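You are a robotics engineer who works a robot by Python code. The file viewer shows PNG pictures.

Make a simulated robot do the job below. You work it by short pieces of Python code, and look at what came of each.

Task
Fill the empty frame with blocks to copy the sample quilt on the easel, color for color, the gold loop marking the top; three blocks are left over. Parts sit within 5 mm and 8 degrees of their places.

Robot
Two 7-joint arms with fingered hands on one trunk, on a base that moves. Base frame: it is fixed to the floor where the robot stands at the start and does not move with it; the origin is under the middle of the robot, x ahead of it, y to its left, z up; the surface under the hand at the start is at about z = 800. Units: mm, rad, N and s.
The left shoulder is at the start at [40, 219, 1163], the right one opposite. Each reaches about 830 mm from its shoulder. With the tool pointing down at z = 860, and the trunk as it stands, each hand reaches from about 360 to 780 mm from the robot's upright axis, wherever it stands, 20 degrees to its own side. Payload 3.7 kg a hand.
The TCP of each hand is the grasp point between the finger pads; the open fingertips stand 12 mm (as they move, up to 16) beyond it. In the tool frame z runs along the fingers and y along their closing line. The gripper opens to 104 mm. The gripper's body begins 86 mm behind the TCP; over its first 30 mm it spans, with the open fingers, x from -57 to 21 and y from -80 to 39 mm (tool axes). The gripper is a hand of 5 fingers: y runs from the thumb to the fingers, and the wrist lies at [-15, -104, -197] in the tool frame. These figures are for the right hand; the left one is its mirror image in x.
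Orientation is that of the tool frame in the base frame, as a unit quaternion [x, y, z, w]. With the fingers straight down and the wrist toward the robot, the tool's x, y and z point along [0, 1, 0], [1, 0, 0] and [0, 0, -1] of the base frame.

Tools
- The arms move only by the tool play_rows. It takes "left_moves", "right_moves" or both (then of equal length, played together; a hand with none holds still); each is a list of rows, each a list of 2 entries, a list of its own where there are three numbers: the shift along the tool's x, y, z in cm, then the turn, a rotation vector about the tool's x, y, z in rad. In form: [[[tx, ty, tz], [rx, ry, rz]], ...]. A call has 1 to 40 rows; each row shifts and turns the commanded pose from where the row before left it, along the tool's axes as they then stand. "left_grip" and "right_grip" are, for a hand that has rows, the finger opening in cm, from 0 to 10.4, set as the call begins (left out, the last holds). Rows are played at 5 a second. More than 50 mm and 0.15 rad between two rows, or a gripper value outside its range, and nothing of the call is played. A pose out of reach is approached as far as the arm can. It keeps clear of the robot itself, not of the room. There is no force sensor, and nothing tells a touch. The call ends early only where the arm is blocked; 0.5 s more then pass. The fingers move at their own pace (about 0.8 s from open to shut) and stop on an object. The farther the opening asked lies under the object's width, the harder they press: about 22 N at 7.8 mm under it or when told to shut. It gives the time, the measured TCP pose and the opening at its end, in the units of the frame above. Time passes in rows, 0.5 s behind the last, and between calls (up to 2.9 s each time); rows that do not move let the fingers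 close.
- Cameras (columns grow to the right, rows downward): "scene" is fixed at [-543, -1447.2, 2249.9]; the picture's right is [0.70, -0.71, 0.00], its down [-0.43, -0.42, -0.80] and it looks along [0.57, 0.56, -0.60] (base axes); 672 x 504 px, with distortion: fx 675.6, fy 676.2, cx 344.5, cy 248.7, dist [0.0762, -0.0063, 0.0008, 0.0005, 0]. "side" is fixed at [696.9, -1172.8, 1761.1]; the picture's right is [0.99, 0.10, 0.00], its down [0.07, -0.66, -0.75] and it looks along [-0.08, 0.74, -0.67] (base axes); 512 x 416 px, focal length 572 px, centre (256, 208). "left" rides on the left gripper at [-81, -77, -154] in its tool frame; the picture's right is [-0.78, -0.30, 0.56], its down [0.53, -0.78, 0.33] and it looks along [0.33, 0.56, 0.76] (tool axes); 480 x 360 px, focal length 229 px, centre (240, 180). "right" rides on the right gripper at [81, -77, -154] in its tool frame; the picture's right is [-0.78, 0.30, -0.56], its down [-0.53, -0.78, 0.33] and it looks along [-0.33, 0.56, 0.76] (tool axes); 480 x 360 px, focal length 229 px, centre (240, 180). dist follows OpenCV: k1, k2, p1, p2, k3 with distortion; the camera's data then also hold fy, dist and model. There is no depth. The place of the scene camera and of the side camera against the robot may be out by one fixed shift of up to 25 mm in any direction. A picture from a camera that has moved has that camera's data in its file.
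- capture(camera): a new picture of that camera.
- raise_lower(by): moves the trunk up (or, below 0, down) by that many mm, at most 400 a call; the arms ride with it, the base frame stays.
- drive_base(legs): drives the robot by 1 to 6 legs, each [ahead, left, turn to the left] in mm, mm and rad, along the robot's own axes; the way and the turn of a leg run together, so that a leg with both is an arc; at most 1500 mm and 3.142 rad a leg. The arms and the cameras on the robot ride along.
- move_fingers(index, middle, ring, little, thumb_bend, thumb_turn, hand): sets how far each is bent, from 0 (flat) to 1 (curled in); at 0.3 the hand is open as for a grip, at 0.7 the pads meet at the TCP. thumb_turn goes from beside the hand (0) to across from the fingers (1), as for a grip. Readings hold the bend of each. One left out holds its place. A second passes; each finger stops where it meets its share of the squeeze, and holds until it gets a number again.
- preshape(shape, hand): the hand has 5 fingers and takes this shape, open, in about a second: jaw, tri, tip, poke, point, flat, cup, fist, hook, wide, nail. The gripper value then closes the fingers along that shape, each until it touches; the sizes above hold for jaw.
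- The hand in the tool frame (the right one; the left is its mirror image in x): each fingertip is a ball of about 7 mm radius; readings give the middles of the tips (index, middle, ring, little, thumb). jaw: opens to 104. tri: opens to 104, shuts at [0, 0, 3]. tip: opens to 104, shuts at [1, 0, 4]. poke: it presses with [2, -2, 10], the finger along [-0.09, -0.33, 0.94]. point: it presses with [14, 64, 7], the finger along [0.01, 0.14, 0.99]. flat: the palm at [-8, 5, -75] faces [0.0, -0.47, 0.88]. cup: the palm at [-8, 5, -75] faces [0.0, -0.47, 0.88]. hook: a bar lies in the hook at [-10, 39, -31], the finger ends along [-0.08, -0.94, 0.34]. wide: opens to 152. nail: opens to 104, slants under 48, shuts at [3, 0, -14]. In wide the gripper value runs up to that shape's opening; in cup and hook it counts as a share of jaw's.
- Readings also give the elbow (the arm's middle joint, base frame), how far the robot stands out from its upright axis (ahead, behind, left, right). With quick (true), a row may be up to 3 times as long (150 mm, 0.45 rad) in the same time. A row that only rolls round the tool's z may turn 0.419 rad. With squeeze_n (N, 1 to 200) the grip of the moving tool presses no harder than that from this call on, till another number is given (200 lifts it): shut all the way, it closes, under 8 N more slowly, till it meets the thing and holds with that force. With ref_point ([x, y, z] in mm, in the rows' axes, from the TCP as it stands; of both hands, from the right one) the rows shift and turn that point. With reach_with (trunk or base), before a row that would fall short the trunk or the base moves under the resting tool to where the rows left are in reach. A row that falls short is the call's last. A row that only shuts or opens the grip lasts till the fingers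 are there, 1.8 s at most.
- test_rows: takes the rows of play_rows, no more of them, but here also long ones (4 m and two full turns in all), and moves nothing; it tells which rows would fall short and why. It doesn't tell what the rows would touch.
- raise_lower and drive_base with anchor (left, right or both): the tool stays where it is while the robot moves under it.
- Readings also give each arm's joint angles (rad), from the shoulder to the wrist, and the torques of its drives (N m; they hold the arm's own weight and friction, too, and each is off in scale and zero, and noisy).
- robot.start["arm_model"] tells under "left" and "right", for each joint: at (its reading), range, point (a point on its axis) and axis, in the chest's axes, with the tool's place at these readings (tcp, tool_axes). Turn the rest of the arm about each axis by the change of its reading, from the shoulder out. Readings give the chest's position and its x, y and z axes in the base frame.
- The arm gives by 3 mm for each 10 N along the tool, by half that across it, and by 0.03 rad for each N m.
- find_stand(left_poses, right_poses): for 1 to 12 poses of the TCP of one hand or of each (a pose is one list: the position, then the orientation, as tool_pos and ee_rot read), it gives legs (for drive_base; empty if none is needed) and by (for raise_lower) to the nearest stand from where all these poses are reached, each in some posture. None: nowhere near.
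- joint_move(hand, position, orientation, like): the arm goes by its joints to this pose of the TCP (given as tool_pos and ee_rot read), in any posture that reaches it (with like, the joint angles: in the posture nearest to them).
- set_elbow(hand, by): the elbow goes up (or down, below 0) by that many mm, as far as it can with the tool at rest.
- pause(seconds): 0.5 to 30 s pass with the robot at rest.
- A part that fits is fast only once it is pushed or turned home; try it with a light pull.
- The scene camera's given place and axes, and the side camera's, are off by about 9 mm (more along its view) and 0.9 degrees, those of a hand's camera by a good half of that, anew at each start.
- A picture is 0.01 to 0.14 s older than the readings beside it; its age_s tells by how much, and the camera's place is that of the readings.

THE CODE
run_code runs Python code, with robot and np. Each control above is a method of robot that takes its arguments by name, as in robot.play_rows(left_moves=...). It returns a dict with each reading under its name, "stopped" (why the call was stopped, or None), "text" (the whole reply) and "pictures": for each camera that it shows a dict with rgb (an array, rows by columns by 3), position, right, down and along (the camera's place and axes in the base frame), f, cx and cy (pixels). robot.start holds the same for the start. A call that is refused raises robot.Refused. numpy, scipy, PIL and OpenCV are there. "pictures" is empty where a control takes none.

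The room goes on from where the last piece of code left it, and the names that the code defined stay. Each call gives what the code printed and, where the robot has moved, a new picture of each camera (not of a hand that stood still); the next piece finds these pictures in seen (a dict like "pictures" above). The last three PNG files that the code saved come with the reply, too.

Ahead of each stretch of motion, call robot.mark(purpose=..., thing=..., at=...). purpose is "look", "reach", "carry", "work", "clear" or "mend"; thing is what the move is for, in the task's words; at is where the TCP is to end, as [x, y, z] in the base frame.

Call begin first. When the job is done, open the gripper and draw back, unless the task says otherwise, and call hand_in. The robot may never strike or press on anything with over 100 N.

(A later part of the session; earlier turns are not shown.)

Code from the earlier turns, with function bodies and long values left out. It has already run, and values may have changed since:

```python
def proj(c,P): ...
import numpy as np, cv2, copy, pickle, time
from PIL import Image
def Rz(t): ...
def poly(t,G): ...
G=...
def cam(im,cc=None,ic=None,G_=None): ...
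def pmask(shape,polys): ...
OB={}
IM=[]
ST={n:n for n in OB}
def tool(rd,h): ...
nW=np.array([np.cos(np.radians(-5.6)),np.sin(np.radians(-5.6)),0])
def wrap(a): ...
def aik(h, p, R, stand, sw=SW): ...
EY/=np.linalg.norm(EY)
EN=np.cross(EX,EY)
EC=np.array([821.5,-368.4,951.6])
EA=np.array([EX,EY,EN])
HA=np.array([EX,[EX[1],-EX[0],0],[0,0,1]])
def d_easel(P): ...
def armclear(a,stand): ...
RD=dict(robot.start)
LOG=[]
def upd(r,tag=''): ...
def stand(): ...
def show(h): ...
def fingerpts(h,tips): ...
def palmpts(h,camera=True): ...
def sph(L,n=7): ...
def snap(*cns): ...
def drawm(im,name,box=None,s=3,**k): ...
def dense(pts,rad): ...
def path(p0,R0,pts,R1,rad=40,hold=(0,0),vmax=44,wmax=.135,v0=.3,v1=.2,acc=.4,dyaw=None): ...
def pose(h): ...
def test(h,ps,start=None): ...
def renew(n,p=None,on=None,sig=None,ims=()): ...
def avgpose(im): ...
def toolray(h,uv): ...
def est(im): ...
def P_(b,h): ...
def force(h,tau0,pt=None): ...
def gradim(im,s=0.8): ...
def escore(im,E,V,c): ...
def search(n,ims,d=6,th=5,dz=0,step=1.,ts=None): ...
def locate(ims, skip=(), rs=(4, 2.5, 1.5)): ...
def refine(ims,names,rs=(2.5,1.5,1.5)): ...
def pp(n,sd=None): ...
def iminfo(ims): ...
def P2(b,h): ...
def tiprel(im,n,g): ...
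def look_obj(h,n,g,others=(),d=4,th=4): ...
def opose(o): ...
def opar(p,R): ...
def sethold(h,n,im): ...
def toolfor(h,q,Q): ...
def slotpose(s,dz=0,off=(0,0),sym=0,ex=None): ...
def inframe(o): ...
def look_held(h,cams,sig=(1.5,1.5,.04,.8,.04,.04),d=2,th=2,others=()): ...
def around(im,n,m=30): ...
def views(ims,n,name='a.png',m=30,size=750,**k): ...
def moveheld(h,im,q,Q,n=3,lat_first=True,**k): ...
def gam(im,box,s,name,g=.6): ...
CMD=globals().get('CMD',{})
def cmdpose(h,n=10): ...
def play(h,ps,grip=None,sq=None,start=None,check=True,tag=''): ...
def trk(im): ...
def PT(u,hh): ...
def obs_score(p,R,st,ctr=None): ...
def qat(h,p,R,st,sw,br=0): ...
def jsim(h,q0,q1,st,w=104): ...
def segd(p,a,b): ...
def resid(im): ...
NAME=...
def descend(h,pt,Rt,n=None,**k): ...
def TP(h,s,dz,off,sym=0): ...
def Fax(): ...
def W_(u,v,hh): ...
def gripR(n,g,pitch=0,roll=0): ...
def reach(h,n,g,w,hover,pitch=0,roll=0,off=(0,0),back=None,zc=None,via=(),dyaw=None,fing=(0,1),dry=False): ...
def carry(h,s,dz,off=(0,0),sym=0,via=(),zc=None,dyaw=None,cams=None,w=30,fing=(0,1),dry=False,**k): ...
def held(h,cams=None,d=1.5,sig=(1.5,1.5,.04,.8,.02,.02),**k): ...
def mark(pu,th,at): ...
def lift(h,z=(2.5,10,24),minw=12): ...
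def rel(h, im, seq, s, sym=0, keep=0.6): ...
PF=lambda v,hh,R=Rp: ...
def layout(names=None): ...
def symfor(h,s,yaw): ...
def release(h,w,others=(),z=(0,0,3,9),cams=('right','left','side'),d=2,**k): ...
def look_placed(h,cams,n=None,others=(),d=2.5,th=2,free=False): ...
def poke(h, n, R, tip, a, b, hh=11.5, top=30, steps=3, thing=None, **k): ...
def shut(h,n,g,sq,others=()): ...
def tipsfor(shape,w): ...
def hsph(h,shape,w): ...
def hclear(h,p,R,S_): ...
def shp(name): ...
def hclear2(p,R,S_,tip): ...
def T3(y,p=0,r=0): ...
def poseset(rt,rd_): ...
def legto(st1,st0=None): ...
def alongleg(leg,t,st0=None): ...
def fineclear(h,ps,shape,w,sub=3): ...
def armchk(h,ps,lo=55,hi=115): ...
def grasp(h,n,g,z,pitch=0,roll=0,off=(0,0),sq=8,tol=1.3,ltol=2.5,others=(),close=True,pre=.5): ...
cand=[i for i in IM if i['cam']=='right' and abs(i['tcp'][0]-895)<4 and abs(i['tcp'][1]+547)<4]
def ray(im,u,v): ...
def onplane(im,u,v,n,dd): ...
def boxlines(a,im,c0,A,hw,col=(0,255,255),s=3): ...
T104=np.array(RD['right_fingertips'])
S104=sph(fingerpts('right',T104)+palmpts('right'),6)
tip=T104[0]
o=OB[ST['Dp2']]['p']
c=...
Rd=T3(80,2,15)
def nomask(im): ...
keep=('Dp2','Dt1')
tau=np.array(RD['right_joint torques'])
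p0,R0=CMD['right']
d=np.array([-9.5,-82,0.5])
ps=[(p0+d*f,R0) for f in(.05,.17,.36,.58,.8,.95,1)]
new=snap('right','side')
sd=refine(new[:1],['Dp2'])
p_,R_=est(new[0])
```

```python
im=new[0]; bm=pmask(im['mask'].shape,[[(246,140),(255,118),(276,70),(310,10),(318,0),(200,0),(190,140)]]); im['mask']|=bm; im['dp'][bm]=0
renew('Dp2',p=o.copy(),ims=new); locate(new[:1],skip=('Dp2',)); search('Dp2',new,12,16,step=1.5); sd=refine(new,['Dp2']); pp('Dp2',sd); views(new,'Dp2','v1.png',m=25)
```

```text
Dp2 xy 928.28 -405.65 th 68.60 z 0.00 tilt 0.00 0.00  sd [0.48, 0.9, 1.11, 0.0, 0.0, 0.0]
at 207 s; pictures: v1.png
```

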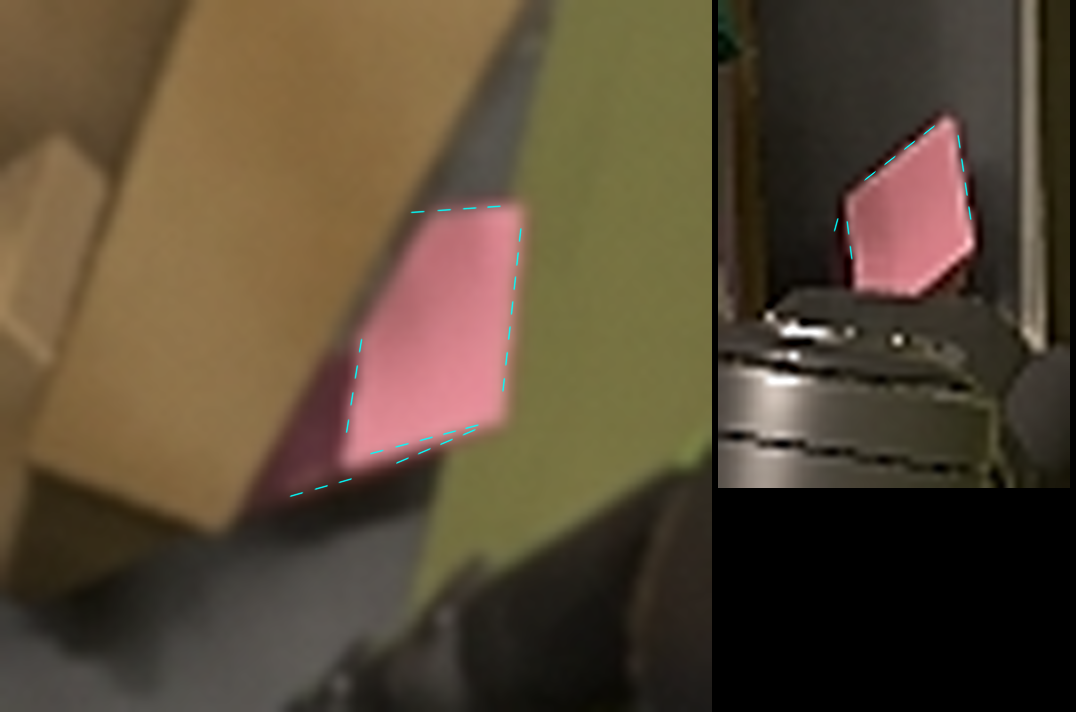

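```python
o=OB[ST['Dp2']]['p'].copy(); Qd=poly('d',G)
def pushsim(x0,pathxy,mu,c,r=7.):
    x=np.array(x0,float); P=dense(pathxy,15)[0][:,:2]; tr=[]; lost=0
    for i in range(1,len(P)):
        for k in range(2):
            f=P[i-1]+(P[i]-P[i-1])*(k+1)/2; R=Rz(x[2])[:2,:2]; V=Qd@R.T+x[:2]; A=V; B=np.roll(V,-1,0); t=np.clip(((f-A)*(B-A)).sum(1)/((B-A)**2).sum(1),0,1); C=A+t[:,None]*(B-A); dd=np.linalg.norm(C-f,axis=1); j=dd.argmin()
            if dd[j]>=r: continue
            n=(C[j]-f)/dd[j]; tt=np.array([-n[1],n[0]]); rr=C[j]-x[:2]; pr=np.array([-rr[1],rr[0]]); M=np.eye(2)+np.outer(pr,pr)/c**2
            v=(P[i]-P[i-1])/2; v=tt*(v@tt)+n*(r-dd[j]); F=np.linalg.solve(M,v)
            if abs(F@tt)>mu*(F@n): F=n+mu*np.sign(F@tt)*tt; F=F*(v@n)/((M@F)@n)
            x+=np.r_[F,pr@F/c**2]
        V=Qd@Rz(x[2])[:2,:2].T+x[:2]; tr.append(np.r_[x,(np.c_[V,np.zeros(4)]@nW).max(),min(dbox(np.c_[V[a]*(1-s)+V[(a+1)%4]*s,820][None] if False else np.r_[V[a]*(1-s)+V[(a+1)%4]*s,820][None],np.array([866,-375.,826]),HA,[106,17,18])[0] for a in range(4) for s in(0,.25,.5,.75)) if i%10==0 else 99])
    tr=np.array(tr); return np.r_[x[:2],np.degrees(x[2])].round(),round(tr[:,3].max()),round(tr[:,4].min()),round(np.linalg.norm(P[-1]-x[:2]))
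V=Qd@Rz(o[2])[:2,:2].T+o[:2]; print(V); nf=np.array([np.cos(o[2]+np.radians(67.5)),np.sin(o[2]+np.radians(67.5))]); ef=(V[0]-V[1])/45.2
for s in (14,18,22,26):
    c0=V[1]+ef*s+nf*7
    for name,pa_ in (('a',[c0+[-1,6],c0+[-12,-70],c0+[-38,-135]]),('b',[c0+[-1,6],c0+[-4,-60],c0+[-25,-130]])):
        print(s,name,c0.round(),[pushsim(o[:3],[np.r_[q,0] for q in pa_],mu,c) for mu in(.5,1.) for c in(17,28)])
```

```text
[[ 943.51 -366.78]
 [ 912.18 -399.34]
 [ 913.05 -444.51]
 [ 944.38 -411.96]]
14 a [ 917. -384.] [(array([ 935., -418.,   88.]), 991, 30, 116), (array([ 934., -419.,   78.]), 991, 30, 114), (array([ 933., -423.,   99.]), 989, 30, 111), (array([ 933., -431.,   88.]), 990, 30, 104)]
14 b [ 917. -384.] [(array([ 938., -423.,   93.]), 994, 30, 102), (array([ 938., -426.,   81.]), 995, 30, 99), (array([ 937., -431.,  104.]), 993, 30, 95), (array([ 936., -443.,   93.]), 995, 30, 84)]
18 a [ 920. -382.] [(array([ 936., -422.,   88.]), 993, 30, 109), (array([ 936., -424.,   78.]), 993, 30, 107), (array([ 934., -430.,   99.]), 991, 30, 102), (array([ 934., -439.,   89.]), 992, 30, 94)]
18 b [ 920. -382.] [(array([ 940., -430.,   93.]), 997, 30, 94), (array([ 940., -433.,   81.]), 998, 30, 91), (array([ 938., -441.,  102.]), 996, 30, 83), (array([ 937., -453.,   90.]), 996, 30, 72)]
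22 a [ 922. -379.] [(array([ 938., -427.,   88.]), 995, 30, 101), (array([ 938., -429.,   78.]), 995, 30, 100), (array([ 935., -439.,   99.]), 993, 30, 91), (array([ 934., -447.,   89.]), 994, 30, 83)]
22 b [ 922. -379.] [(array([ 942., -437.,   91.]), 1000, 30, 84), (array([ 942., -440.,   80.]), 1000, 30, 82), (array([ 938., -455.,   95.]), 997, 30, 67), (array([ 936., -464.,   86.]), 997, 30, 58)]
26 a [ 925. -376.] [(array([ 939., -434.,   88.]), 997, 30, 93), (array([ 939., -435.,   77.]), 997, 30, 92), (array([ 935., -449.,   95.]), 994, 30, 78), (array([ 934., -456.,   86.]), 994, 30, 72)]
26 b [ 925. -376.] [(array([ 942., -447.,   87.]), 1002, 29, 72), (array([ 943., -447.,   77.]), 1002, 30, 72), (array([ 934., -475.,   91.]), 996, 30, 46), (array([ 933., -480.,   83.]), 996, 30, 41)]
at 207 s; pictures: none, as the robot has not moved
```

```python
def sfor(idx,th):
    T=T104.copy(); T[0]=idx; T[4]=th; return T[0],sph(fingerpts('right',T)+palmpts('right'),8)
for idx,th in (([0,57.7,2.4],[0,-59,2.6]),([0,57.7,2.4],[0,-84,-14]),([0,72,-2],[0,-84,-14])):
  tp,SS=sfor(idx,th)
  for xy in((918,-376),(922,-371)):
    res=[]
    for yw in range(70,100,3):
      for ro in range(6,30,2):
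        for pi in (-3,0,2,4,6,8):
            R=T3(yw,pi,ro); p=np.r_[xy,G['zt']+13]-R@tp; W=p+SS[0]@R.T; de=d_easel(W)-SS[1]; dw=(1015-W@nW-SS[1]).min(); hth=(p+R@th)[2]-G['zt']
            if hth<12 or de.min()<-10 or dw<3: continue
            a=aik('right',p,R,stand())
            if a is None or a['d']>602: continue
            cl=armclear(a,stand()); k=(np.degrees(a['sw'])>=30)&(np.degrees(a['sw'])<=110)
            res.append((yw,ro,pi,de.min(),dw,hth,a['d'],cl[k].min(),*SS[0][de.argmin()],de[-8:].min()))
    print(idx,th,xy)
    for r in sorted(res,key=lambda r:-min(r[3],r[4],r[7]))[:4]: print('  ',[int(x) for x in r])
```

```text
[0, 57.7, 2.4] [0, -59, 2.6] (918, -376)
   [88, 16, 0, 1, 24, 12, 600, 6, 6, 22, -86, 5]
   [91, 18, -3, 0, 25, 18, 597, 0, 7, 29, -74, 2]
   [85, 16, 0, -1, 26, 12, 592, 5, 79, -86, -167, -1]
   [94, 20, -3, -1, 26, 18, 599, 2, 6, 22, -86, 9]
[0, 57.7, 2.4] [0, -59, 2.6] (922, -371)
   [91, 20, 0, 0, 23, 12, 599, 3, 6, 22, -86, 6]
   [88, 18, 0, 0, 23, 12, 597, 2, 79, -86, -167, 0]
   [88, 20, 0, -1, 25, 12, 591, 3, 6, 22, -86, 0]
   [94, 22, -3, -1, 25, 18, 596, -1, 6, 22, -86, 4]
[0, 57.7, 2.4] [0, -84, -14] (918, -376)
   [82, 12, 4, 2, 23, 19, 600, 13, 6, 22, -86, 4]
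   [85, 14, 2, 2, 23, 24, 600, 9, 6, 22, -86, 4]
   [88, 16, 0, 1, 24, 28, 600, 6, 6, 22, -86, 5]
   [91, 18, -3, 0, 25, 35, 597, 0, 7, 29, -74, 2]
[0, 57.7, 2.4] [0, -84, -14] (922, -371)
   [85, 16, 4, 2, 22, 19, 600, 10, 6, 22, -86, 5]
   [82, 14, 6, 1, 22, 14, 600, 14, 3, -28, -100, 5]
   [88, 18, 2, 1, 22, 23, 600, 6, 6, 22, -86, 6]
   [91, 20, 0, 0, 23, 28, 599, 3, 6, 22, -86, 6]
[0, 72, -2] [0, -84, -14] (918, -376)
   [85, 14, -3, 1, 23, 32, 596, 8, 6, 22, -86, 3]
   [82, 12, 0, 1, 23, 24, 597, 15, 6, 22, -86, 6]
   [79, 10, 2, 1, 23, 19, 597, 20, 3, -6, -100, 6]
   [85, 14, 0, 0, 23, 24, 600, 16, 6, 22, -86, 12]
[0, 72, -2] [0, -84, -14] (922, -371)
   [82, 14, 0, 1, 22, 24, 594, 11, 79, -86, -167, 1]
   [85, 16, 0, 1, 21, 24, 597, 12, 6, 22, -86, 7]
   [82, 14, 2, 1, 21, 19, 597, 16, 6, 22, -86, 7]
   [88, 18, -3, 1, 21, 32, 595, 5, 6, 22, -86, 5]
at 207 s; pictures: none, as the robot has not moved
```

```python
for tag,r in LOG[-5:]:
    print('----',tag,r['clock']); 
    for k in ('right_tool_pos','right_ee_rot','right_width','right_bend','right_fingertips','right_joint angles','right_joint torques','chest position'): print('  ',k,r.get(k))
    print('  ',[l for l in r['text'].split('\n') if not l.startswith(('left','right','clock','chest','trunk','robot','stands'))])
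print(CMD['right'][0])
```

```text
---- tip 194.1
   right_tool_pos [902.3, -562.8, 858.2]
   right_ee_rot [0.072, 0.986, 0.015, 0.148]
   right_width 96.4
   right_bend [0.32, 0.92, 0.95, 0.96, 0.33, 0.97]
   right_fingertips [[-0.1, 57.7, 2.4], [-9.0, -3.7, -45.2], [-24.6, -6.6, -55.1], [-36.7, -8.2, -62.0], [0.4, -59.2, 2.6]]
   right_joint angles [-0.663, 1.155, 1.602, 0.559, 1.347, -1.445, -1.689]
   right_joint torques [-2.01, 13.57, 2.52, 4.89, 0.81, 0.25, 0.01]
   chest position [60.4, -461.9, 1115.0]
   []
----  197.8
   right_tool_pos [917.7, -458.2, 846.2]
   right_ee_rot [0.082, 0.988, 0.007, 0.13]
   right_width 96.4
   right_bend [0.32, 0.93, 0.95, 0.96, 0.3, 0.97]
   right_fingertips [[-0.1, 57.7, 2.4], [-8.9, -4.4, -47.8], [-24.6, -6.6, -55.1], [-36.7, -8.2, -62.0], [0.4, -59.2, 2.6]]
   right_joint angles [-0.347, 1.197, 1.148, 0.642, 1.363, -1.312, -1.463]
   right_joint torques [0.73, 16.2, 3.02, 4.97, 0.64, 0.26, 0.07]
   chest position [60.6, -461.5, 1115.0]
   []
----  199.8
   right_tool_pos [916.2, -460.0, 837.3]
   right_ee_rot [0.082, 0.988, 0.007, 0.13]
   right_width 96.3
   right_bend [0.32, 0.93, 0.95, 0.96, 0.3, 0.97]
   right_fingertips [[-0.8, 58.4, 1.9], [-8.9, -4.4, -47.8], [-24.6, -6.6, -55.1], [-36.7, -8.2, -62.0], [0.4, -59.2, 2.6]]
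   right_joint angles [-0.335, 1.187, 1.136, 0.634, 1.363, -1.302, -1.477]
   right_joint torques [0.36, 16.01, 2.95, 4.78, 0.58, 0.29, 0.02]
   chest position [60.4, -461.5, 1115.0]
   []
----  202.6
   right_tool_pos [917.1, -457.9, 841.3]
   right_ee_rot [0.083, 0.988, 0.014, 0.132]
   right_width 95.2
   right_bend [0.37, 0.93, 0.95, 0.96, 0.33, 0.97]
   right_fingertips [[1.0, 49.9, 4.5], [-8.9, -4.4, -47.8], [-24.6, -6.6, -55.1], [-36.7, -8.2, -62.0], [0.4, -59.2, 2.6]]
   right_joint angles [-0.326, 1.192, 1.134, 0.618, 1.372, -1.3, -1.491]
   right_joint torques [-0.15, 13.78, 1.17, 2.59, -0.4, 0.14, -0.11]
   chest position [60.8, -461.4, 1114.0]
   []
----  206.2
   right_tool_pos [908.1, -540.7, 837.8]
   right_ee_rot [0.083, 0.988, 0.008, 0.13]
   right_width 95.2
   right_bend [0.32, 0.93, 0.95, 0.96, 0.33, 0.97]
   right_fingertips [[0.2, 55.3, 4.2], [-8.9, -4.4, -47.8], [-24.6, -6.6, -55.1], [-36.7, -8.2, -62.0], [0.4, -59.2, 2.6]]
   right_joint angles [-0.545, 1.185, 1.454, 0.499, 1.339, -1.395, -1.663]
   right_joint torques [-1.43, 15.15, 2.53, 5.34, 0.72, 0.14, 0.07]
   chest position [61.2, -462.0, 1114.2]
   []
[ 908.25 -540.63  838.91]
at 207 s; pictures: none, as the robot has not moved
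```

```python
STAR=np.array([[(83.5+2 if i%2 else 45.2+2)*np.cos(np.radians(22.5*i)),(83.5+2 if i%2 else 45.2+2)*np.sin(np.radians(22.5*i))] for i in range(16)])
def d_star(X):
    r=np.hypot(X[...,0],X[...,1]); an=np.abs(wrap(np.arctan2(X[...,1],X[...,0])*8)/8); p=np.stack([r*np.cos(an),r*np.sin(an)],-1); a,b=STAR[0],STAR[1]
    t=np.clip(((p-a)@(b-a))/((b-a)@(b-a)),0,1); d=np.linalg.norm(p-a-t[...,None]*(b-a),axis=-1); nrm=np.array([(b-a)[1],-(b-a)[0]]); return d*np.sign((p-a)@nrm)
d_easel0=globals().get('d_easel0',d_easel)
def d_easel(P):
    X=(P-EC)@EA.T
    d=np.minimum(dbox(P,EC-10.5*EN,EA,[114,114,11.5]),dbox(P,EC,EA,[101.5,101.5,5.5])); d=np.minimum(d,dbox(P,EC,EA,[80,80,9.5]))
    q=np.stack([d_star(X),np.abs(X[...,2]-5)-12.5],-1); d=np.minimum(d,np.linalg.norm(np.maximum(q,0),axis=-1)+np.minimum(q.max(-1),0))
    d=np.minimum(d,dbox(P,EC+125*EY-12*EN,EA,[22,14,4])); d=np.minimum(d,dbox(P,np.array([867,-375.,826]),HA,[106,17,18]))
    dl=dbox(P,np.array([791,-375,908]),HA,[75,77,100]); nb=np.array([-.97,0,.245]); dl=np.maximum(dl,(P-[715,-375,809])@nb); dl=np.maximum(dl,(P-EC)@EN)
    return np.minimum(d,dl)
ax=np.array([np.cos(o[2]),np.sin(o[2])])
def tipsT(w): T=T104.copy(); T[0]=[0.5,7+w/2,4]; T[4]=[0,-7.5-w/2,2.8]; return T
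print('near-end pinch')
for s,w in((14,20),(20,25)):
    SS=sph(fingerpts('right',tipsT(w))+palmpts('right'),8); xy=o[:2]-ax*(41.7-s+2.7); res=[]
    for yw in (-21,-16,-11,-6):
      for ro in range(-60,1,5):
        for pi in range(-20,11,4):
            R=T3(yw,pi,ro); p=np.r_[xy,G['zt']+16]-R@[0,0,3.5]; W=p+SS[0]@R.T; de=d_easel(W)-SS[1]; dw=(1015-W@nW-SS[1]).min(); hm=(W[:,2]-SS[1])[np.linalg.norm(SS[0],axis=1)>38].min()-G['zt']
            if de.min()<-5 or dw<-5: continue
            a=aik('right',p,R,stand())
            if a is None or a['d']>602: continue
            cl=armclear(a,stand()); k=(np.degrees(a['sw'])>=30)&(np.degrees(a['sw'])<=110)
            res.append((yw,ro,pi,de.min(),dw,hm,a['d'],cl[k].min(),*SS[0][de.argmin()]))
    print(s,xy)
    for r in sorted(res,key=lambda r:-min(r[3],r[4],r[5],r[7]))[:5]: print('  ',[int(x) for x in r])
print('hooks')
for name,xy,hh,tri_ in(('edge',(925,-379),27,0),('low',(925,-374),17,0),('V',(946,-360),21,1)):
    T=T104.copy(); T[0]=[0,57.7,2.4]
    if tri_: T[0]=[8.5,58,3]; T[1]=[-8.5,58,3]
    SS=sph(fingerpts('right',T)+palmpts('right'),8); tp=np.array([0,58,2.7]); res=[]
    for yw in range(66,100,3):
      for ro in range(6,32,2):
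        for pi in (-3,0,2,4,6,8):
            R=T3(yw,pi,ro); p=np.r_[xy,G['zt']+hh]-R@tp; W=p+SS[0]@R.T; de=d_easel(W)-SS[1]; dw=(1015-W@nW-SS[1]).min(); hth=(p+R@T[4])[2]-G['zt']
            if hth<12 or de.min()<-10 or dw<0: continue
            a=aik('right',p,R,stand())
            if a is None or a['d']>602: continue
            cl=armclear(a,stand()); k=(np.degrees(a['sw'])>=30)&(np.degrees(a['sw'])<=110)
            res.append((yw,ro,pi,de.min(),dw,hth,a['d'],cl[k].min(),*SS[0][de.argmin()],de[-8:].min()))
    print(name)
    for r in sorted(res,key=lambda r:-min(r[3],r[4],r[7]))[:4]: print('  ',[int(x) for x in r])
```

```text
near-end pinch
14 [ 917.19 -433.95]
   [-21, -35, -20, 2, 2, 16, 573, 25, 0, -28, -17]
   [-16, -30, -16, 2, 2, 23, 570, 13, 0, -28, -17]
   [-21, -30, -16, 2, 4, 23, 561, 6, 0, -28, -17]
   [-16, -25, -16, 3, 1, 24, 572, 1, 0, -26, -14]
   [-21, -40, -20, 1, 3, 11, 573, 37, 0, -28, -17]
20 [ 919.38 -428.37]
   [-21, -35, -16, 1, 2, 18, 561, 14, 0, -29, -17]
   [-16, -30, -12, 1, 2, 23, 558, 2, 0, -29, -17]
   [-21, -45, -20, 1, 1, 6, 575, 42, 0, -31, -21]
   [-11, -35, -12, 1, 1, 20, 569, 22, 0, -29, -17]
   [-21, -30, -16, 2, 1, 21, 562, 1, 0, -28, -14]
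hooks
edge
   [84, 16, 6, 11, 18, 15, 601, 21, 7, 33, -69, 15]
   [87, 18, 2, 11, 19, 23, 599, 14, 88, -88, -169, 11]
   [90, 20, 0, 10, 20, 26, 598, 11, 7, 29, -74, 12]
   [90, 20, 2, 10, 19, 23, 601, 15, 7, 33, -69, 18]
low
   [87, 18, 2, 6, 20, 13, 600, 10, 6, 22, -86, 7]
   [90, 20, 0, 4, 20, 16, 599, 7, 6, 22, -86, 7]
   [93, 22, 0, 3, 21, 16, 601, 7, 6, 22, -86, 14]
   [87, 20, 2, 3, 22, 13, 593, 10, 6, 22, -86, 7]
V
   [90, 30, 4, 5, 10, 13, 596, 5, 71, -85, -166, 5]
   [93, 30, 2, 7, 8, 17, 601, 2, 54, -83, -163, 7]
   [90, 30, 2, 0, 11, 17, 592, 1, 71, -85, -166, 0]
   [90, 28, 2, 0, 9, 17, 597, 0, 79, -86, -167, 0]
at 207 s; pictures: none, as the robot has not moved
```

```python
def contact(x,f,r):
    V=Qd@Rz(x[2])[:2,:2].T+x[:2]; A=V; B=np.roll(V,-1,0); t=np.clip(((f-A)*(B-A)).sum(1)/((B-A)**2).sum(1),0,1); C=A+t[:,None]*(B-A); dd=np.linalg.norm(C-f,axis=1); j=dd.argmin()
    return r-dd[j],(C[j]-f)/dd[j],C[j],j,t[j]
def pinchsim(x0,I0,yaw,mu,c):
    # penalty contacts with sticking springs, quasi-static block
    x=np.array(x0,float); u=np.array([np.cos(yaw),np.sin(yaw)]); tc=I0-u*57.7; st_=[0,0]; last=[None,None]; y=57.7; K=1.
    for it in range(9000):
        W=np.zeros(3); N=[]; cs=[]
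        for k,(f,r) in enumerate(((tc+u*y,7.),(tc-u*(y+1.5),6.))):
            pen,n,C,j,t=contact(x,f,r); loc=Rz(x[2])[:2,:2].T@(f-x[:2]); cs.append((j,round(t*45.2)))
            if pen<=0: st_[k]=0; last[k]=None; N.append(0); continue
            tt=np.array([-n[1],n[0]])
            if last[k] is not None: st_[k]+=(f-(x[:2]+Rz(x[2])[:2,:2]@last[k]))@tt
            st_[k]=np.clip(st_[k],-mu*pen,mu*pen); last[k]=loc; F=K*(n*pen+tt*st_[k]); rr=C-x[:2]; W+=np.r_[F,rr[0]*F[1]-rr[1]*F[0]]; N.append(pen)
        m=np.linalg.norm([W[0],W[1],W[2]/c])
        if m>.03: x+=.08*(1-.03/m)*np.r_[W[:2],W[2]/c**2]
        if min(N)<1.: y-=.01
        elif m<.035: break
        if y<8: break
    return np.r_[x[:2],np.degrees(x[2])].round().tolist(),round(y),cs
for s in (24,28,32):
    I0=V[1]+ef*s+nf*10.5
    for yw in(84,90):
        print(s,I0.round(),yw,[pinchsim(o[:3],I0,np.radians(yw),mu,22) for mu in(.5,1.1)])
T=T104.copy(); T[0]=[0,57.7,2.4]; SS=sph(fingerpts('right',T)+palmpts('right'),8); tp=T[0]
for s in (24,28,32):
    xy=V[1]+ef*s+nf*10.5; res=[]
    for yw in range(78,100,2):
      for ro in range(12,30,1):
        for pi in (0,2,4):
            R=T3(yw,pi,ro); p=np.r_[xy,G['zt']+21]-R@tp; W=p+SS[0]@R.T; de=d_easel(W)-SS[1]; dw=(1015-W@nW-SS[1]).min(); hth=(p+R@T[4])[2]-G['zt']
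            if hth<11.5 or de.min()<-10 or dw<0: continue
            a=aik('right',p,R,stand())
            if a is None or a['d']>603: continue
            cl=armclear(a,stand()); k=(np.degrees(a['sw'])>=30)&(np.degrees(a['sw'])<=110)
            res.append((yw,ro,pi,de.min(),dw,hth,a['d'],cl[k].min(),*SS[0][de.argmin()],de[-8:].min()))
    print(s)
    for r in sorted(res,key=lambda r:-min(r[3],r[4],r[7]))[:4]: print('  ',[round(float(x),1) for x in r])
```

```text
24 [ 921. -375.] 84 [([939.0, -431.0, 81.0], 8, [(np.int64(0), 44), (np.int64(1), 11)]), ([935.0, -436.0, 82.0], 8, [(np.int64(0), 38), (np.int64(1), 6)])]
24 [ 921. -375.] 90 [([934.0, -429.0, 44.0], 22, [(np.int64(0), 44), (np.int64(2), 16)]), ([929.0, -427.0, 62.0], 27, [(np.int64(0), 31), (np.int64(2), 11)])]
28 [ 924. -372.] 84 [([951.0, -406.0, 43.0], 8, [(np.int64(1), 34), (np.int64(1), 45)]), ([936.0, -418.0, 60.0], 28, [(np.int64(0), 41), (np.int64(1), 45)])]
28 [ 924. -372.] 90 [([933.0, -427.0, 44.0], 22, [(np.int64(0), 40), (np.int64(2), 20)]), ([928.0, -428.0, 62.0], 27, [(np.int64(0), 25), (np.int64(2), 16)])]
32 [ 927. -369.] 84 [([932.0, -425.0, 38.0], 22, [(np.int64(0), 42), (np.int64(2), 19)]), ([927.0, -423.0, 56.0], 27, [(np.int64(0), 28), (np.int64(2), 13)])]
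32 [ 927. -369.] 90 [([932.0, -426.0, 44.0], 22, [(np.int64(0), 36), (np.int64(2), 25)]), ([927.0, -428.0, 62.0], 27, [(np.int64(0), 20), (np.int64(2), 21)])]
24
   [86.0, 16.0, 4.0, 7.1, 21.8, 12.9, 602.1, 14.3, 7.8, 29.5, -74.1, 10.8]
   [88.0, 17.0, 2.0, 7.0, 22.0, 16.8, 602.0, 10.1, 6.0, 22.0, -86.0, 9.4]
   [84.0, 15.0, 4.0, 6.6, 22.2, 12.8, 599.1, 14.7, 88.0, -88.0, -169.0, 6.6]
   [84.0, 14.0, 4.0, 6.2, 21.2, 12.8, 602.2, 13.3, 88.0, -88.0, -169.0, 6.2]
28
   [86.0, 17.0, 4.0, 7.7, 20.4, 12.9, 601.4, 12.2, 6.0, 22.0, -86.0, 8.0]
   [88.0, 18.0, 2.0, 6.5, 20.6, 16.8, 601.3, 8.1, 88.0, -88.0, -169.0, 6.5]
   [86.0, 18.0, 4.0, 6.2, 21.4, 12.9, 598.4, 13.1, 6.0, 22.0, -86.0, 8.1]
   [88.0, 19.0, 2.0, 6.1, 21.6, 16.8, 598.2, 9.4, 6.0, 22.0, -86.0, 6.9]
32
   [88.0, 20.0, 4.0, 6.7, 19.6, 13.0, 601.0, 11.2, 6.0, 22.0, -86.0, 9.6]
   [90.0, 21.0, 2.0, 6.6, 19.9, 16.9, 600.4, 7.6, 6.0, 22.0, -86.0, 8.5]
   [86.0, 20.0, 4.0, 5.5, 21.0, 13.0, 594.8, 10.9, 6.0, 22.0, -86.0, 5.5]
   [88.0, 21.0, 4.0, 5.2, 20.6, 13.1, 598.0, 11.8, 6.0, 22.0, -86.0, 9.8]
at 207 s; pictures: none, as the robot has not moved
```

```python
def findim(t): return [i for i in IM if i['cam']=='right' and abs(i['rd']['clock']-t)<.8][-1]
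I4=[cand[0],findim(194.1),findim(197.8),findim(206.2)]
for nm,uvs in(('front',[(720,430),(697,400),(587,730),(722,425)]),('back',[(648,415),(635,375),(487,705),(648,400)])):
    A=np.zeros((3,3));b=np.zeros(3);rs=[]
    for im,uv in zip(I4,uvs):
        C,d=ray(im,(uv[0]+.5)/3-.5,(uv[1]+.5)/3-.5); M=np.eye(3)-np.outer(d,d); A+=M;b+=M@C; rs.append((C,M))
    P=np.linalg.solve(A,b); print(nm,P.round(1),((P-EC)@EA.T).round(1),[np.linalg.norm(M@(P-C)).round(2) for C,M in rs])
im=I4[2]; print('cam',cam(im)['position'],(cam(im)['position']-EC)@EA.T)
a=cv2.resize(im['c']['rgb'],None,fx=3,fy=3,interpolation=cv2.INTER_CUBIC); boxlines(a,im,EC-10.5*EN,EA,[114,114,11.5]); Image.fromarray(a).save('a.png')
cr=[i for i in IM if i['cam']=='side' and abs(i['rd']['clock']-180.5)<.8][-1]
a=cv2.resize(cr['c']['rgb'],None,fx=10,fy=10,interpolation=cv2.INTER_CUBIC); p_,R_=tool(cr['rd'],'right'); c=cam(cr)
for P,r in zip(*sph(palmpts('right')[-1:],3)):
    Pw=p_+R_@P; q=(proj(c,Pw)+.5)*10; cv2.circle(a,(int(q[0]),int(q[1])),int(r*c['f']/((Pw-c['position'])@c['along'])*10),(0,255,255),1)
Image.fromarray(a[950:1750,2350:3350]).save('b.png')
```

```text
Traceback (most recent call last):
  File "code124", line 2, in <module>
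    I4=[cand[0],findim(194.1),findim(197.8),findim(206.2)]
                ~~~~~~^^^^^^^
  File "code124", line 1, in findim
    def findim(t): return [i for i in IM if i['cam']=='right' and abs(i['rd']['clock']-t)<.8][-1]
                                                                      ~^^^^^^
KeyError: 'rd'
at 207 s; pictures: none, as the robot has not moved
```

```python
def findim(t,cn='right'): return [i for i in IM if i['cam']==cn and 'rd' in i and abs(i['rd']['clock']-t)<.8][-1]
I4=[cand[0],findim(194.1),findim(197.8),findim(206.2)]
for nm,uvs in(('front',[(720,430),(697,400),(587,730),(722,425)]),('back',[(648,415),(635,375),(487,705),(648,400)])):
    A=np.zeros((3,3));b=np.zeros(3);rs=[]
    for im,uv in zip(I4,uvs):
        C,d=ray(im,(uv[0]+.5)/3-.5,(uv[1]+.5)/3-.5); M=np.eye(3)-np.outer(d,d); A+=M;b+=M@C; rs.append((C,M))
    P=np.linalg.solve(A,b); print(nm,P.round(1),((P-EC)@EA.T).round(1),[np.linalg.norm(M@(P-C)).round(2) for C,M in rs])
im=I4[2]; print('cam',cam(im)['position'],(cam(im)['position']-EC)@EA.T)
a=cv2.resize(im['c']['rgb'],None,fx=3,fy=3,interpolation=cv2.INTER_CUBIC); boxlines(a,im,EC-10.5*EN,EA,[114,114,11.5]); Image.fromarray(a).save('a.png')
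cr=findim(180.5,'side')
a=cv2.resize(cr['c']['rgb'],None,fx=10,fy=10,interpolation=cv2.INTER_CUBIC); p_,R_=tool(cr['rd'],'right'); c=cam(cr)
for P,r in zip(*sph(palmpts('right')[-1:],3)):
    Pw=p_+R_@P; q=(proj(c,Pw)+.5)*10; cv2.circle(a,(int(q[0]),int(q[1])),int(r*c['f']/((Pw-c['position'])@c['along'])*10),(0,255,255),1)
Image.fromarray(a[950:1750,2350:3350]).save('b.png')
```

```text
front [ 877.3 -491.   854. ] [-114.9 -111.4    2. ] [np.float64(0.24), np.float64(0.31), np.float64(0.35), np.float64(0.51)]
back [ 860.1 -491.   843.7] [-115.2 -111.9  -18.1] [np.float64(0.2), np.float64(0.11), np.float64(0.57), np.float64(0.41)]
cam [ 792.12 -520.66  969.76] [-146.06   31.03  -14.73]
at 207 s; pictures: a.png, b.png
```

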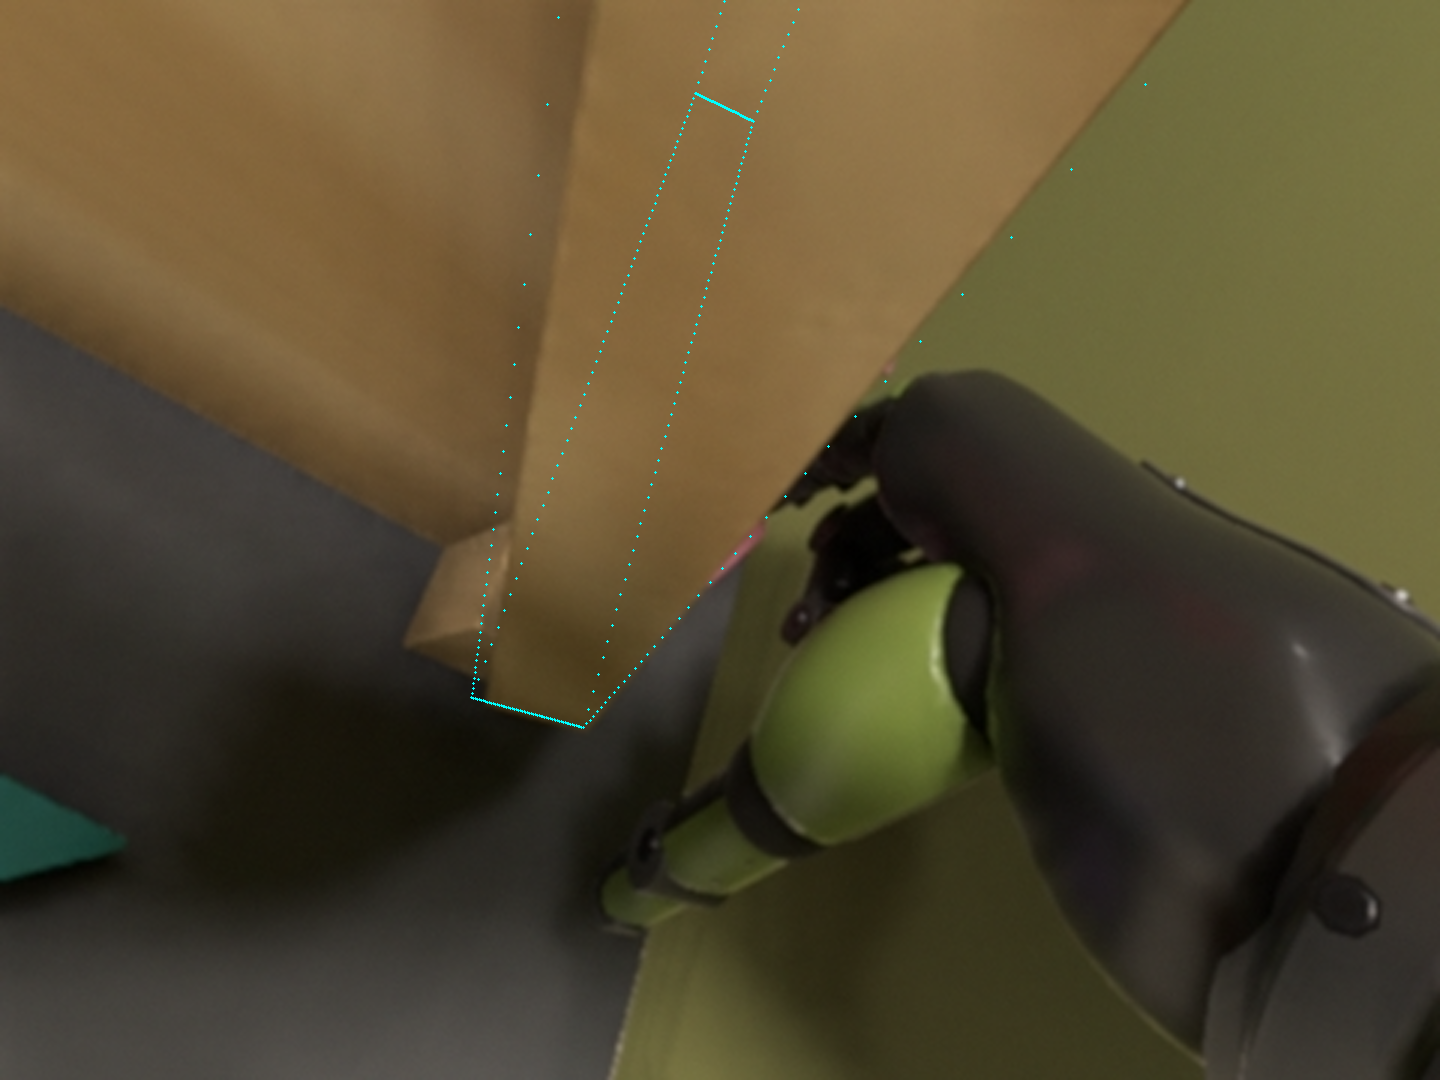

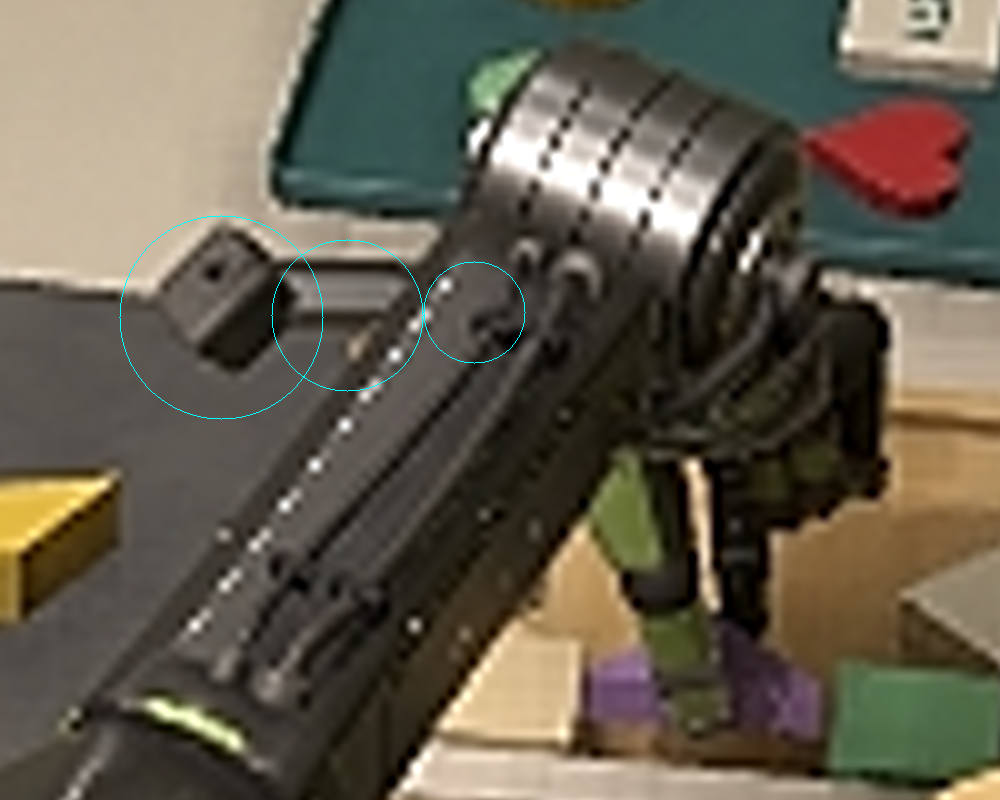

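```python
Rg=T3(88,4,19.5); tp=np.array([0,57.2,2.8]); xy=V[1]+ef*31+nf*11; p0,R0=CMD['right']
pg=np.r_[xy,G['zt']+23]-Rg@tp; ph=pg+[0,0,17]
ps=path(p0,R0,[p0+[1,8,16],ph+[0,-25,3],ph],Rg,rad=[10,12],hold=(5,35),vmax=28,v0=.3,v1=.15,acc=.35)
print(len(ps),fineclear('right',ps,SS,104),fineclear('right',ps+[(pg-[0,0,2.5],Rg)],SS,104)); armchk('right',ps+[(pg,Rg)],30,110)
print([((p+R@tp)-[0,0,G['zt']]).round().tolist() for p,R in ps]); print(test('right',ps+[(pg,Rg)])[:40])
assert fineclear('right',ps,SS,104)[0].min()>6
mark('mend',NAME['Dp'],pg); tau=np.array(RD['right_joint torques']); play('right',ps); show('right'); print(RD['right_fingertips'],force('right',tau))
new=snap('right','side'); im=new[0]
p_,R_=pose('right'); print('err',p_-CMD['right'][0],'tip',p_+R_@np.array(RD['right_fingertips'][0])-np.r_[xy,G['zt']],'cam',(cam(im)['position']-EC)@EA.T)
a=cv2.resize(im['c']['rgb'],None,fx=2,fy=2,interpolation=cv2.INTER_CUBIC); boxlines(a,im,EC-9*EN,EA,[115,112,10.5],s=2); Image.fromarray(a).save('a.png')
```

```text
7 (array([ 8.9, 16.8]), array([6.67, 0.  ])) (array([ 6.4, 16.8]), array([7.67, 0.  ]))
[(599, 51), (598, 50), (598, 47), (600, 44), (600, 26), (598, 15), (598, 12), (600, 11)]
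[[919.0, -481.0, 36.0], [920.0, -466.0, 45.0], [921.0, -438.0, 44.0], [923.0, -411.0, 44.0], [926.0, -387.0, 42.0], [926.0, -374.0, 40.0], [926.0, -369.0, 40.0]]
every row is in reach
right fingertips a
right t 210.8 tcp [ 924.3 -427.9  846.9] yaw 89.6 z-axis [0.332, 0.06, -0.941] w 95.2 q [-0.17  1.23  1.01  0.55  1.4  -1.32 -1.67] elbow [577.7, -549.7, 1026.1] sw 40 chest [61.2, -461.6, 1114.3]
[[0.2, 53.8, 3.7], [-8.9, -4.4, -47.8], [-24.6, -6.6, -55.1], [-36.7, -8.2, -62.0], [0.4, -59.2, 2.6]] (array([-0.47,  0.26, -3.87]), array([ 2.73,  0.44, -0.49, -1.59, -0.22, -0.11, -0.05]))
err [ 0.16 -1.28 -1.34] tip [-0.03 -4.61 37.54] cam [-136.33   17.51  -11.48]
at 211 s; pictures: scene, right, side, a.png
```

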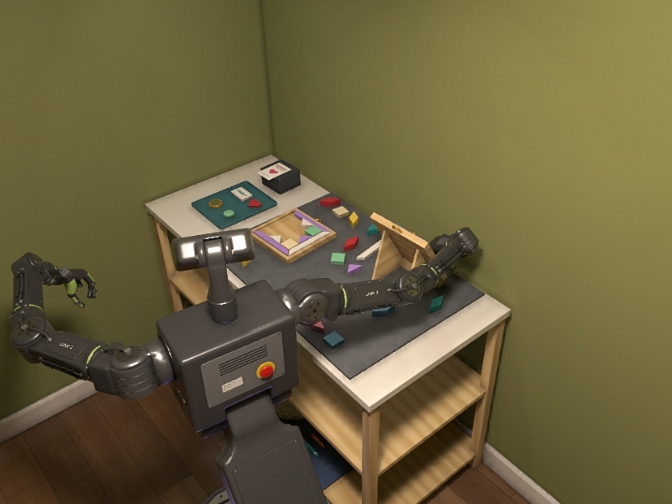

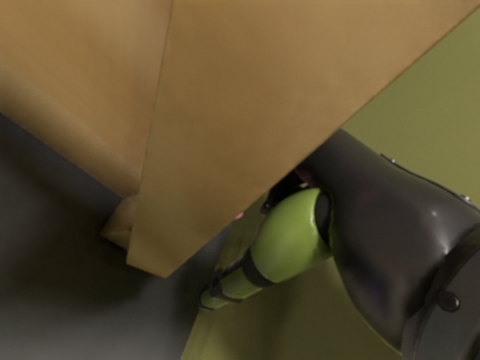

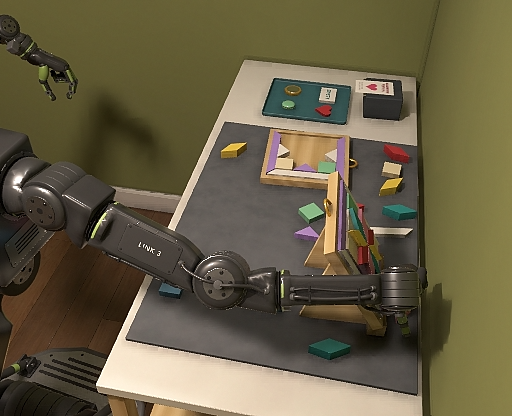

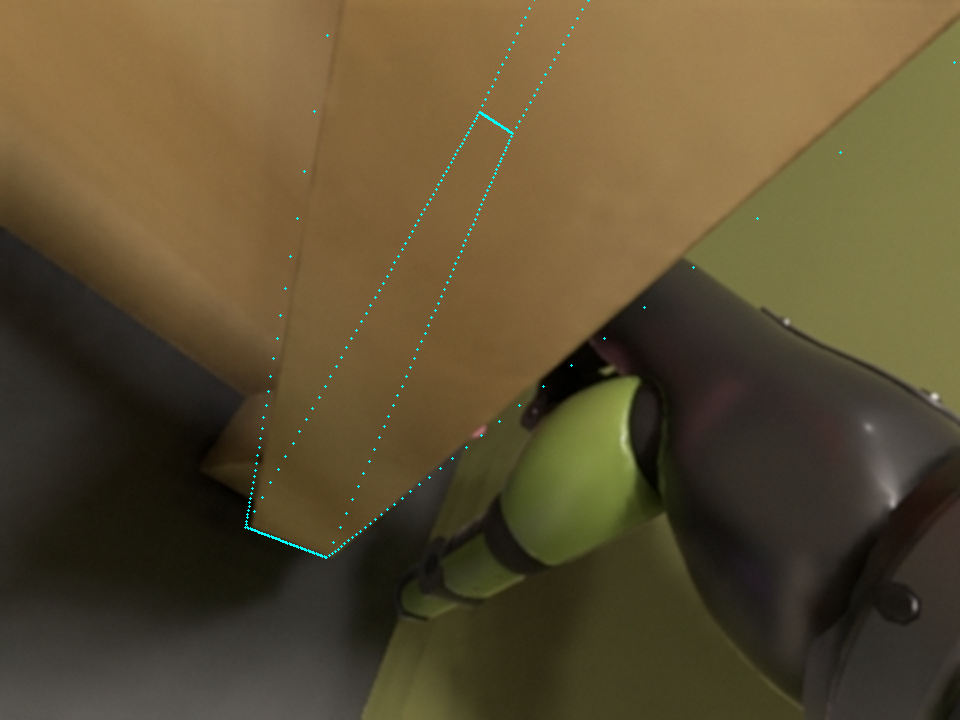

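```python
r=upd(robot.move_fingers(index=0.25,hand='right'),'idx'); show('right'); print(RD['right_fingertips'],RD['right_bend'],RD['right_shape'])
p_,R_=pose('right'); ft=np.array(RD['right_fingertips']); I=p_+R_@ft[0]; Th=p_+R_@ft[4]
print('tip',I-np.r_[xy,G['zt']],'gap',-contact(o[:3],I[:2],7)[0],'s',(I[:2]-V[1])@ef,'thumb',Th-[0,0,G['zt']])
```

```text
right t 214.7 tcp [ 924.3 -428.1  847. ] yaw 89.6 z-axis [0.334, 0.062, -0.941] w 104.6 q [-0.17  1.23  1.01  0.55  1.4  -1.32 -1.67] elbow [577.7, -549.7, 1026.1] sw 40 chest [61.2, -461.6, 1114.3]
[[6.0, 59.4, 2.1], [-8.9, -4.4, -47.8], [-24.6, -6.6, -55.1], [-36.7, -8.2, -62.0], [0.4, -59.2, 2.6]] [0.3, 0.93, 0.95, 0.96, 0.3, 0.97] fingers
tip [-6.01  0.85 37.71] gap 8.91655694144412 s 27.423225914911335 thumb [ 924.4  -486.99   31.03]
at 215 s; pictures: scene, right, side
```

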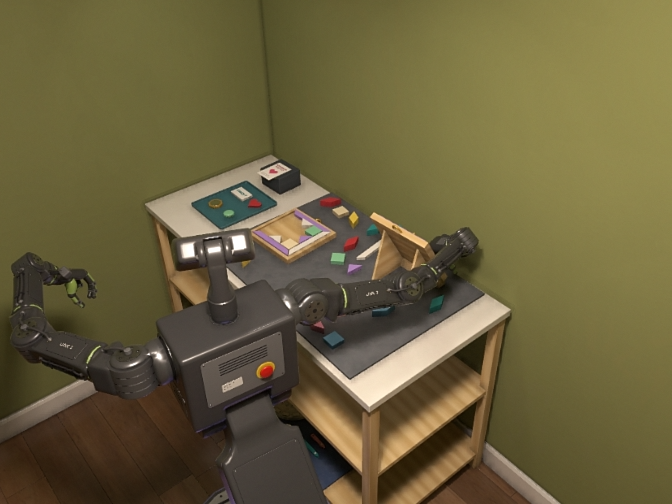

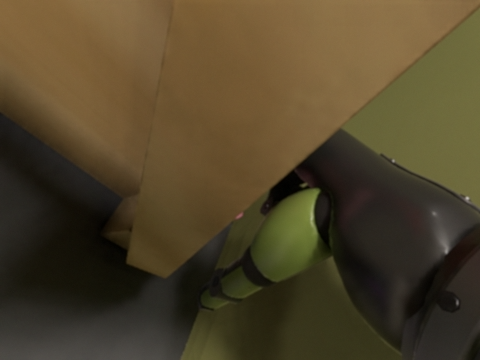

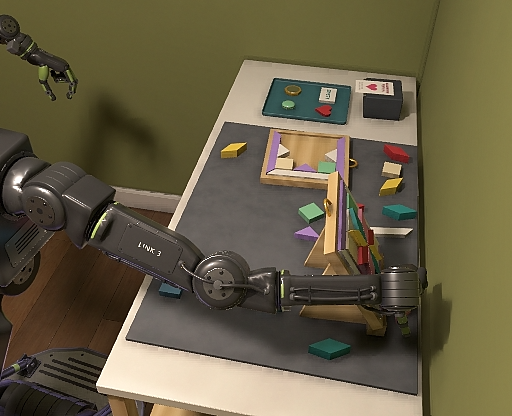

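```python
p0,R0=CMD['right']; d=np.array([1.0,-2.0,-17]); ps=[(p0+d*f,R0) for f in(.3,.7,.93,1)]
SS2=sph(fingerpts('right',np.array(RD['right_fingertips']))+palmpts('right'),8); print(fineclear('right',[(p-[0,0,2],R) for p,R in ps],SS2,104))
tau=np.array(RD['right_joint torques']); play('right',ps); show('right'); print(RD['right_fingertips'],force('right',tau))
p_,R_=pose('right'); ft=np.array(RD['right_fingertips']); I=p_+R_@ft[0]; Th=p_+R_@ft[4]
print('index',I-[0,0,G['zt']],'gap',-contact(o[:3],I[:2],7)[0],'thumb',Th-[0,0,G['zt']])
if 16<I[2]-G['zt']<23.5 and Th[2]-G['zt']>11:
    r=upd(robot.move_fingers(index=0.7,thumb_bend=0.7,hand='right'),'pinch'); show('right'); print(RD['right_fingertips'],RD['right_bend'])
    p_,R_=pose('right'); ft=np.array(RD['right_fingertips']); print(p_+ft[[0,4]]@R_.T-[0,0,G['zt']])
im=snap('right')[0]; gam(im,(170,140,330,300),6,'a.png')
```

```text
(array([ 7.6, 19.1]), array([3.67, 3.67]))
right t 216.0 tcp [ 924.7 -428.3  829.6] yaw 89.6 z-axis [0.332, 0.062, -0.941] w 107.4 q [-0.12  1.22  0.97  0.49  1.4  -1.29 -1.72] elbow [578.1, -544.4, 1023.5] sw 40 chest [61.2, -461.7, 1114.2]
[[6.7, 63.7, 0.7], [-8.9, -4.4, -47.8], [-24.6, -6.6, -55.1], [-36.7, -8.2, -62.0], [0.4, -59.2, 2.6]] (array([ 0.18, -0.46,  0.12]), array([ 0.46,  0.27, -0.6 , -0.45, -0.  , -0.02, -0.08]))
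index [ 919.03 -364.51   21.7 ] gap 12.210385109632337 thumb [ 924.79 -487.19   13.63]
right t 217.3 tcp [ 924.7 -428.3  829.6] yaw 89.6 z-axis [0.332, 0.062, -0.941] w 63.7 q [-0.12  1.22  0.97  0.49  1.4  -1.29 -1.72] elbow [576.8, -545.4, 1021.7] sw 40 chest [61.2, -461.6, 1114.3]
[[9.7, 44.9, 6.8], [-8.9, -4.4, -47.8], [-24.6, -6.6, -55.1], [-36.7, -8.2, -62.0], [3.7, -34.0, 6.7]] [0.39, 0.93, 0.95, 0.96, 0.34, 0.98]
[[ 918.1  -382.8    13.68]
 [ 923.21 -461.7    10.39]]
at 217 s; pictures: scene, right, side, a.png
```

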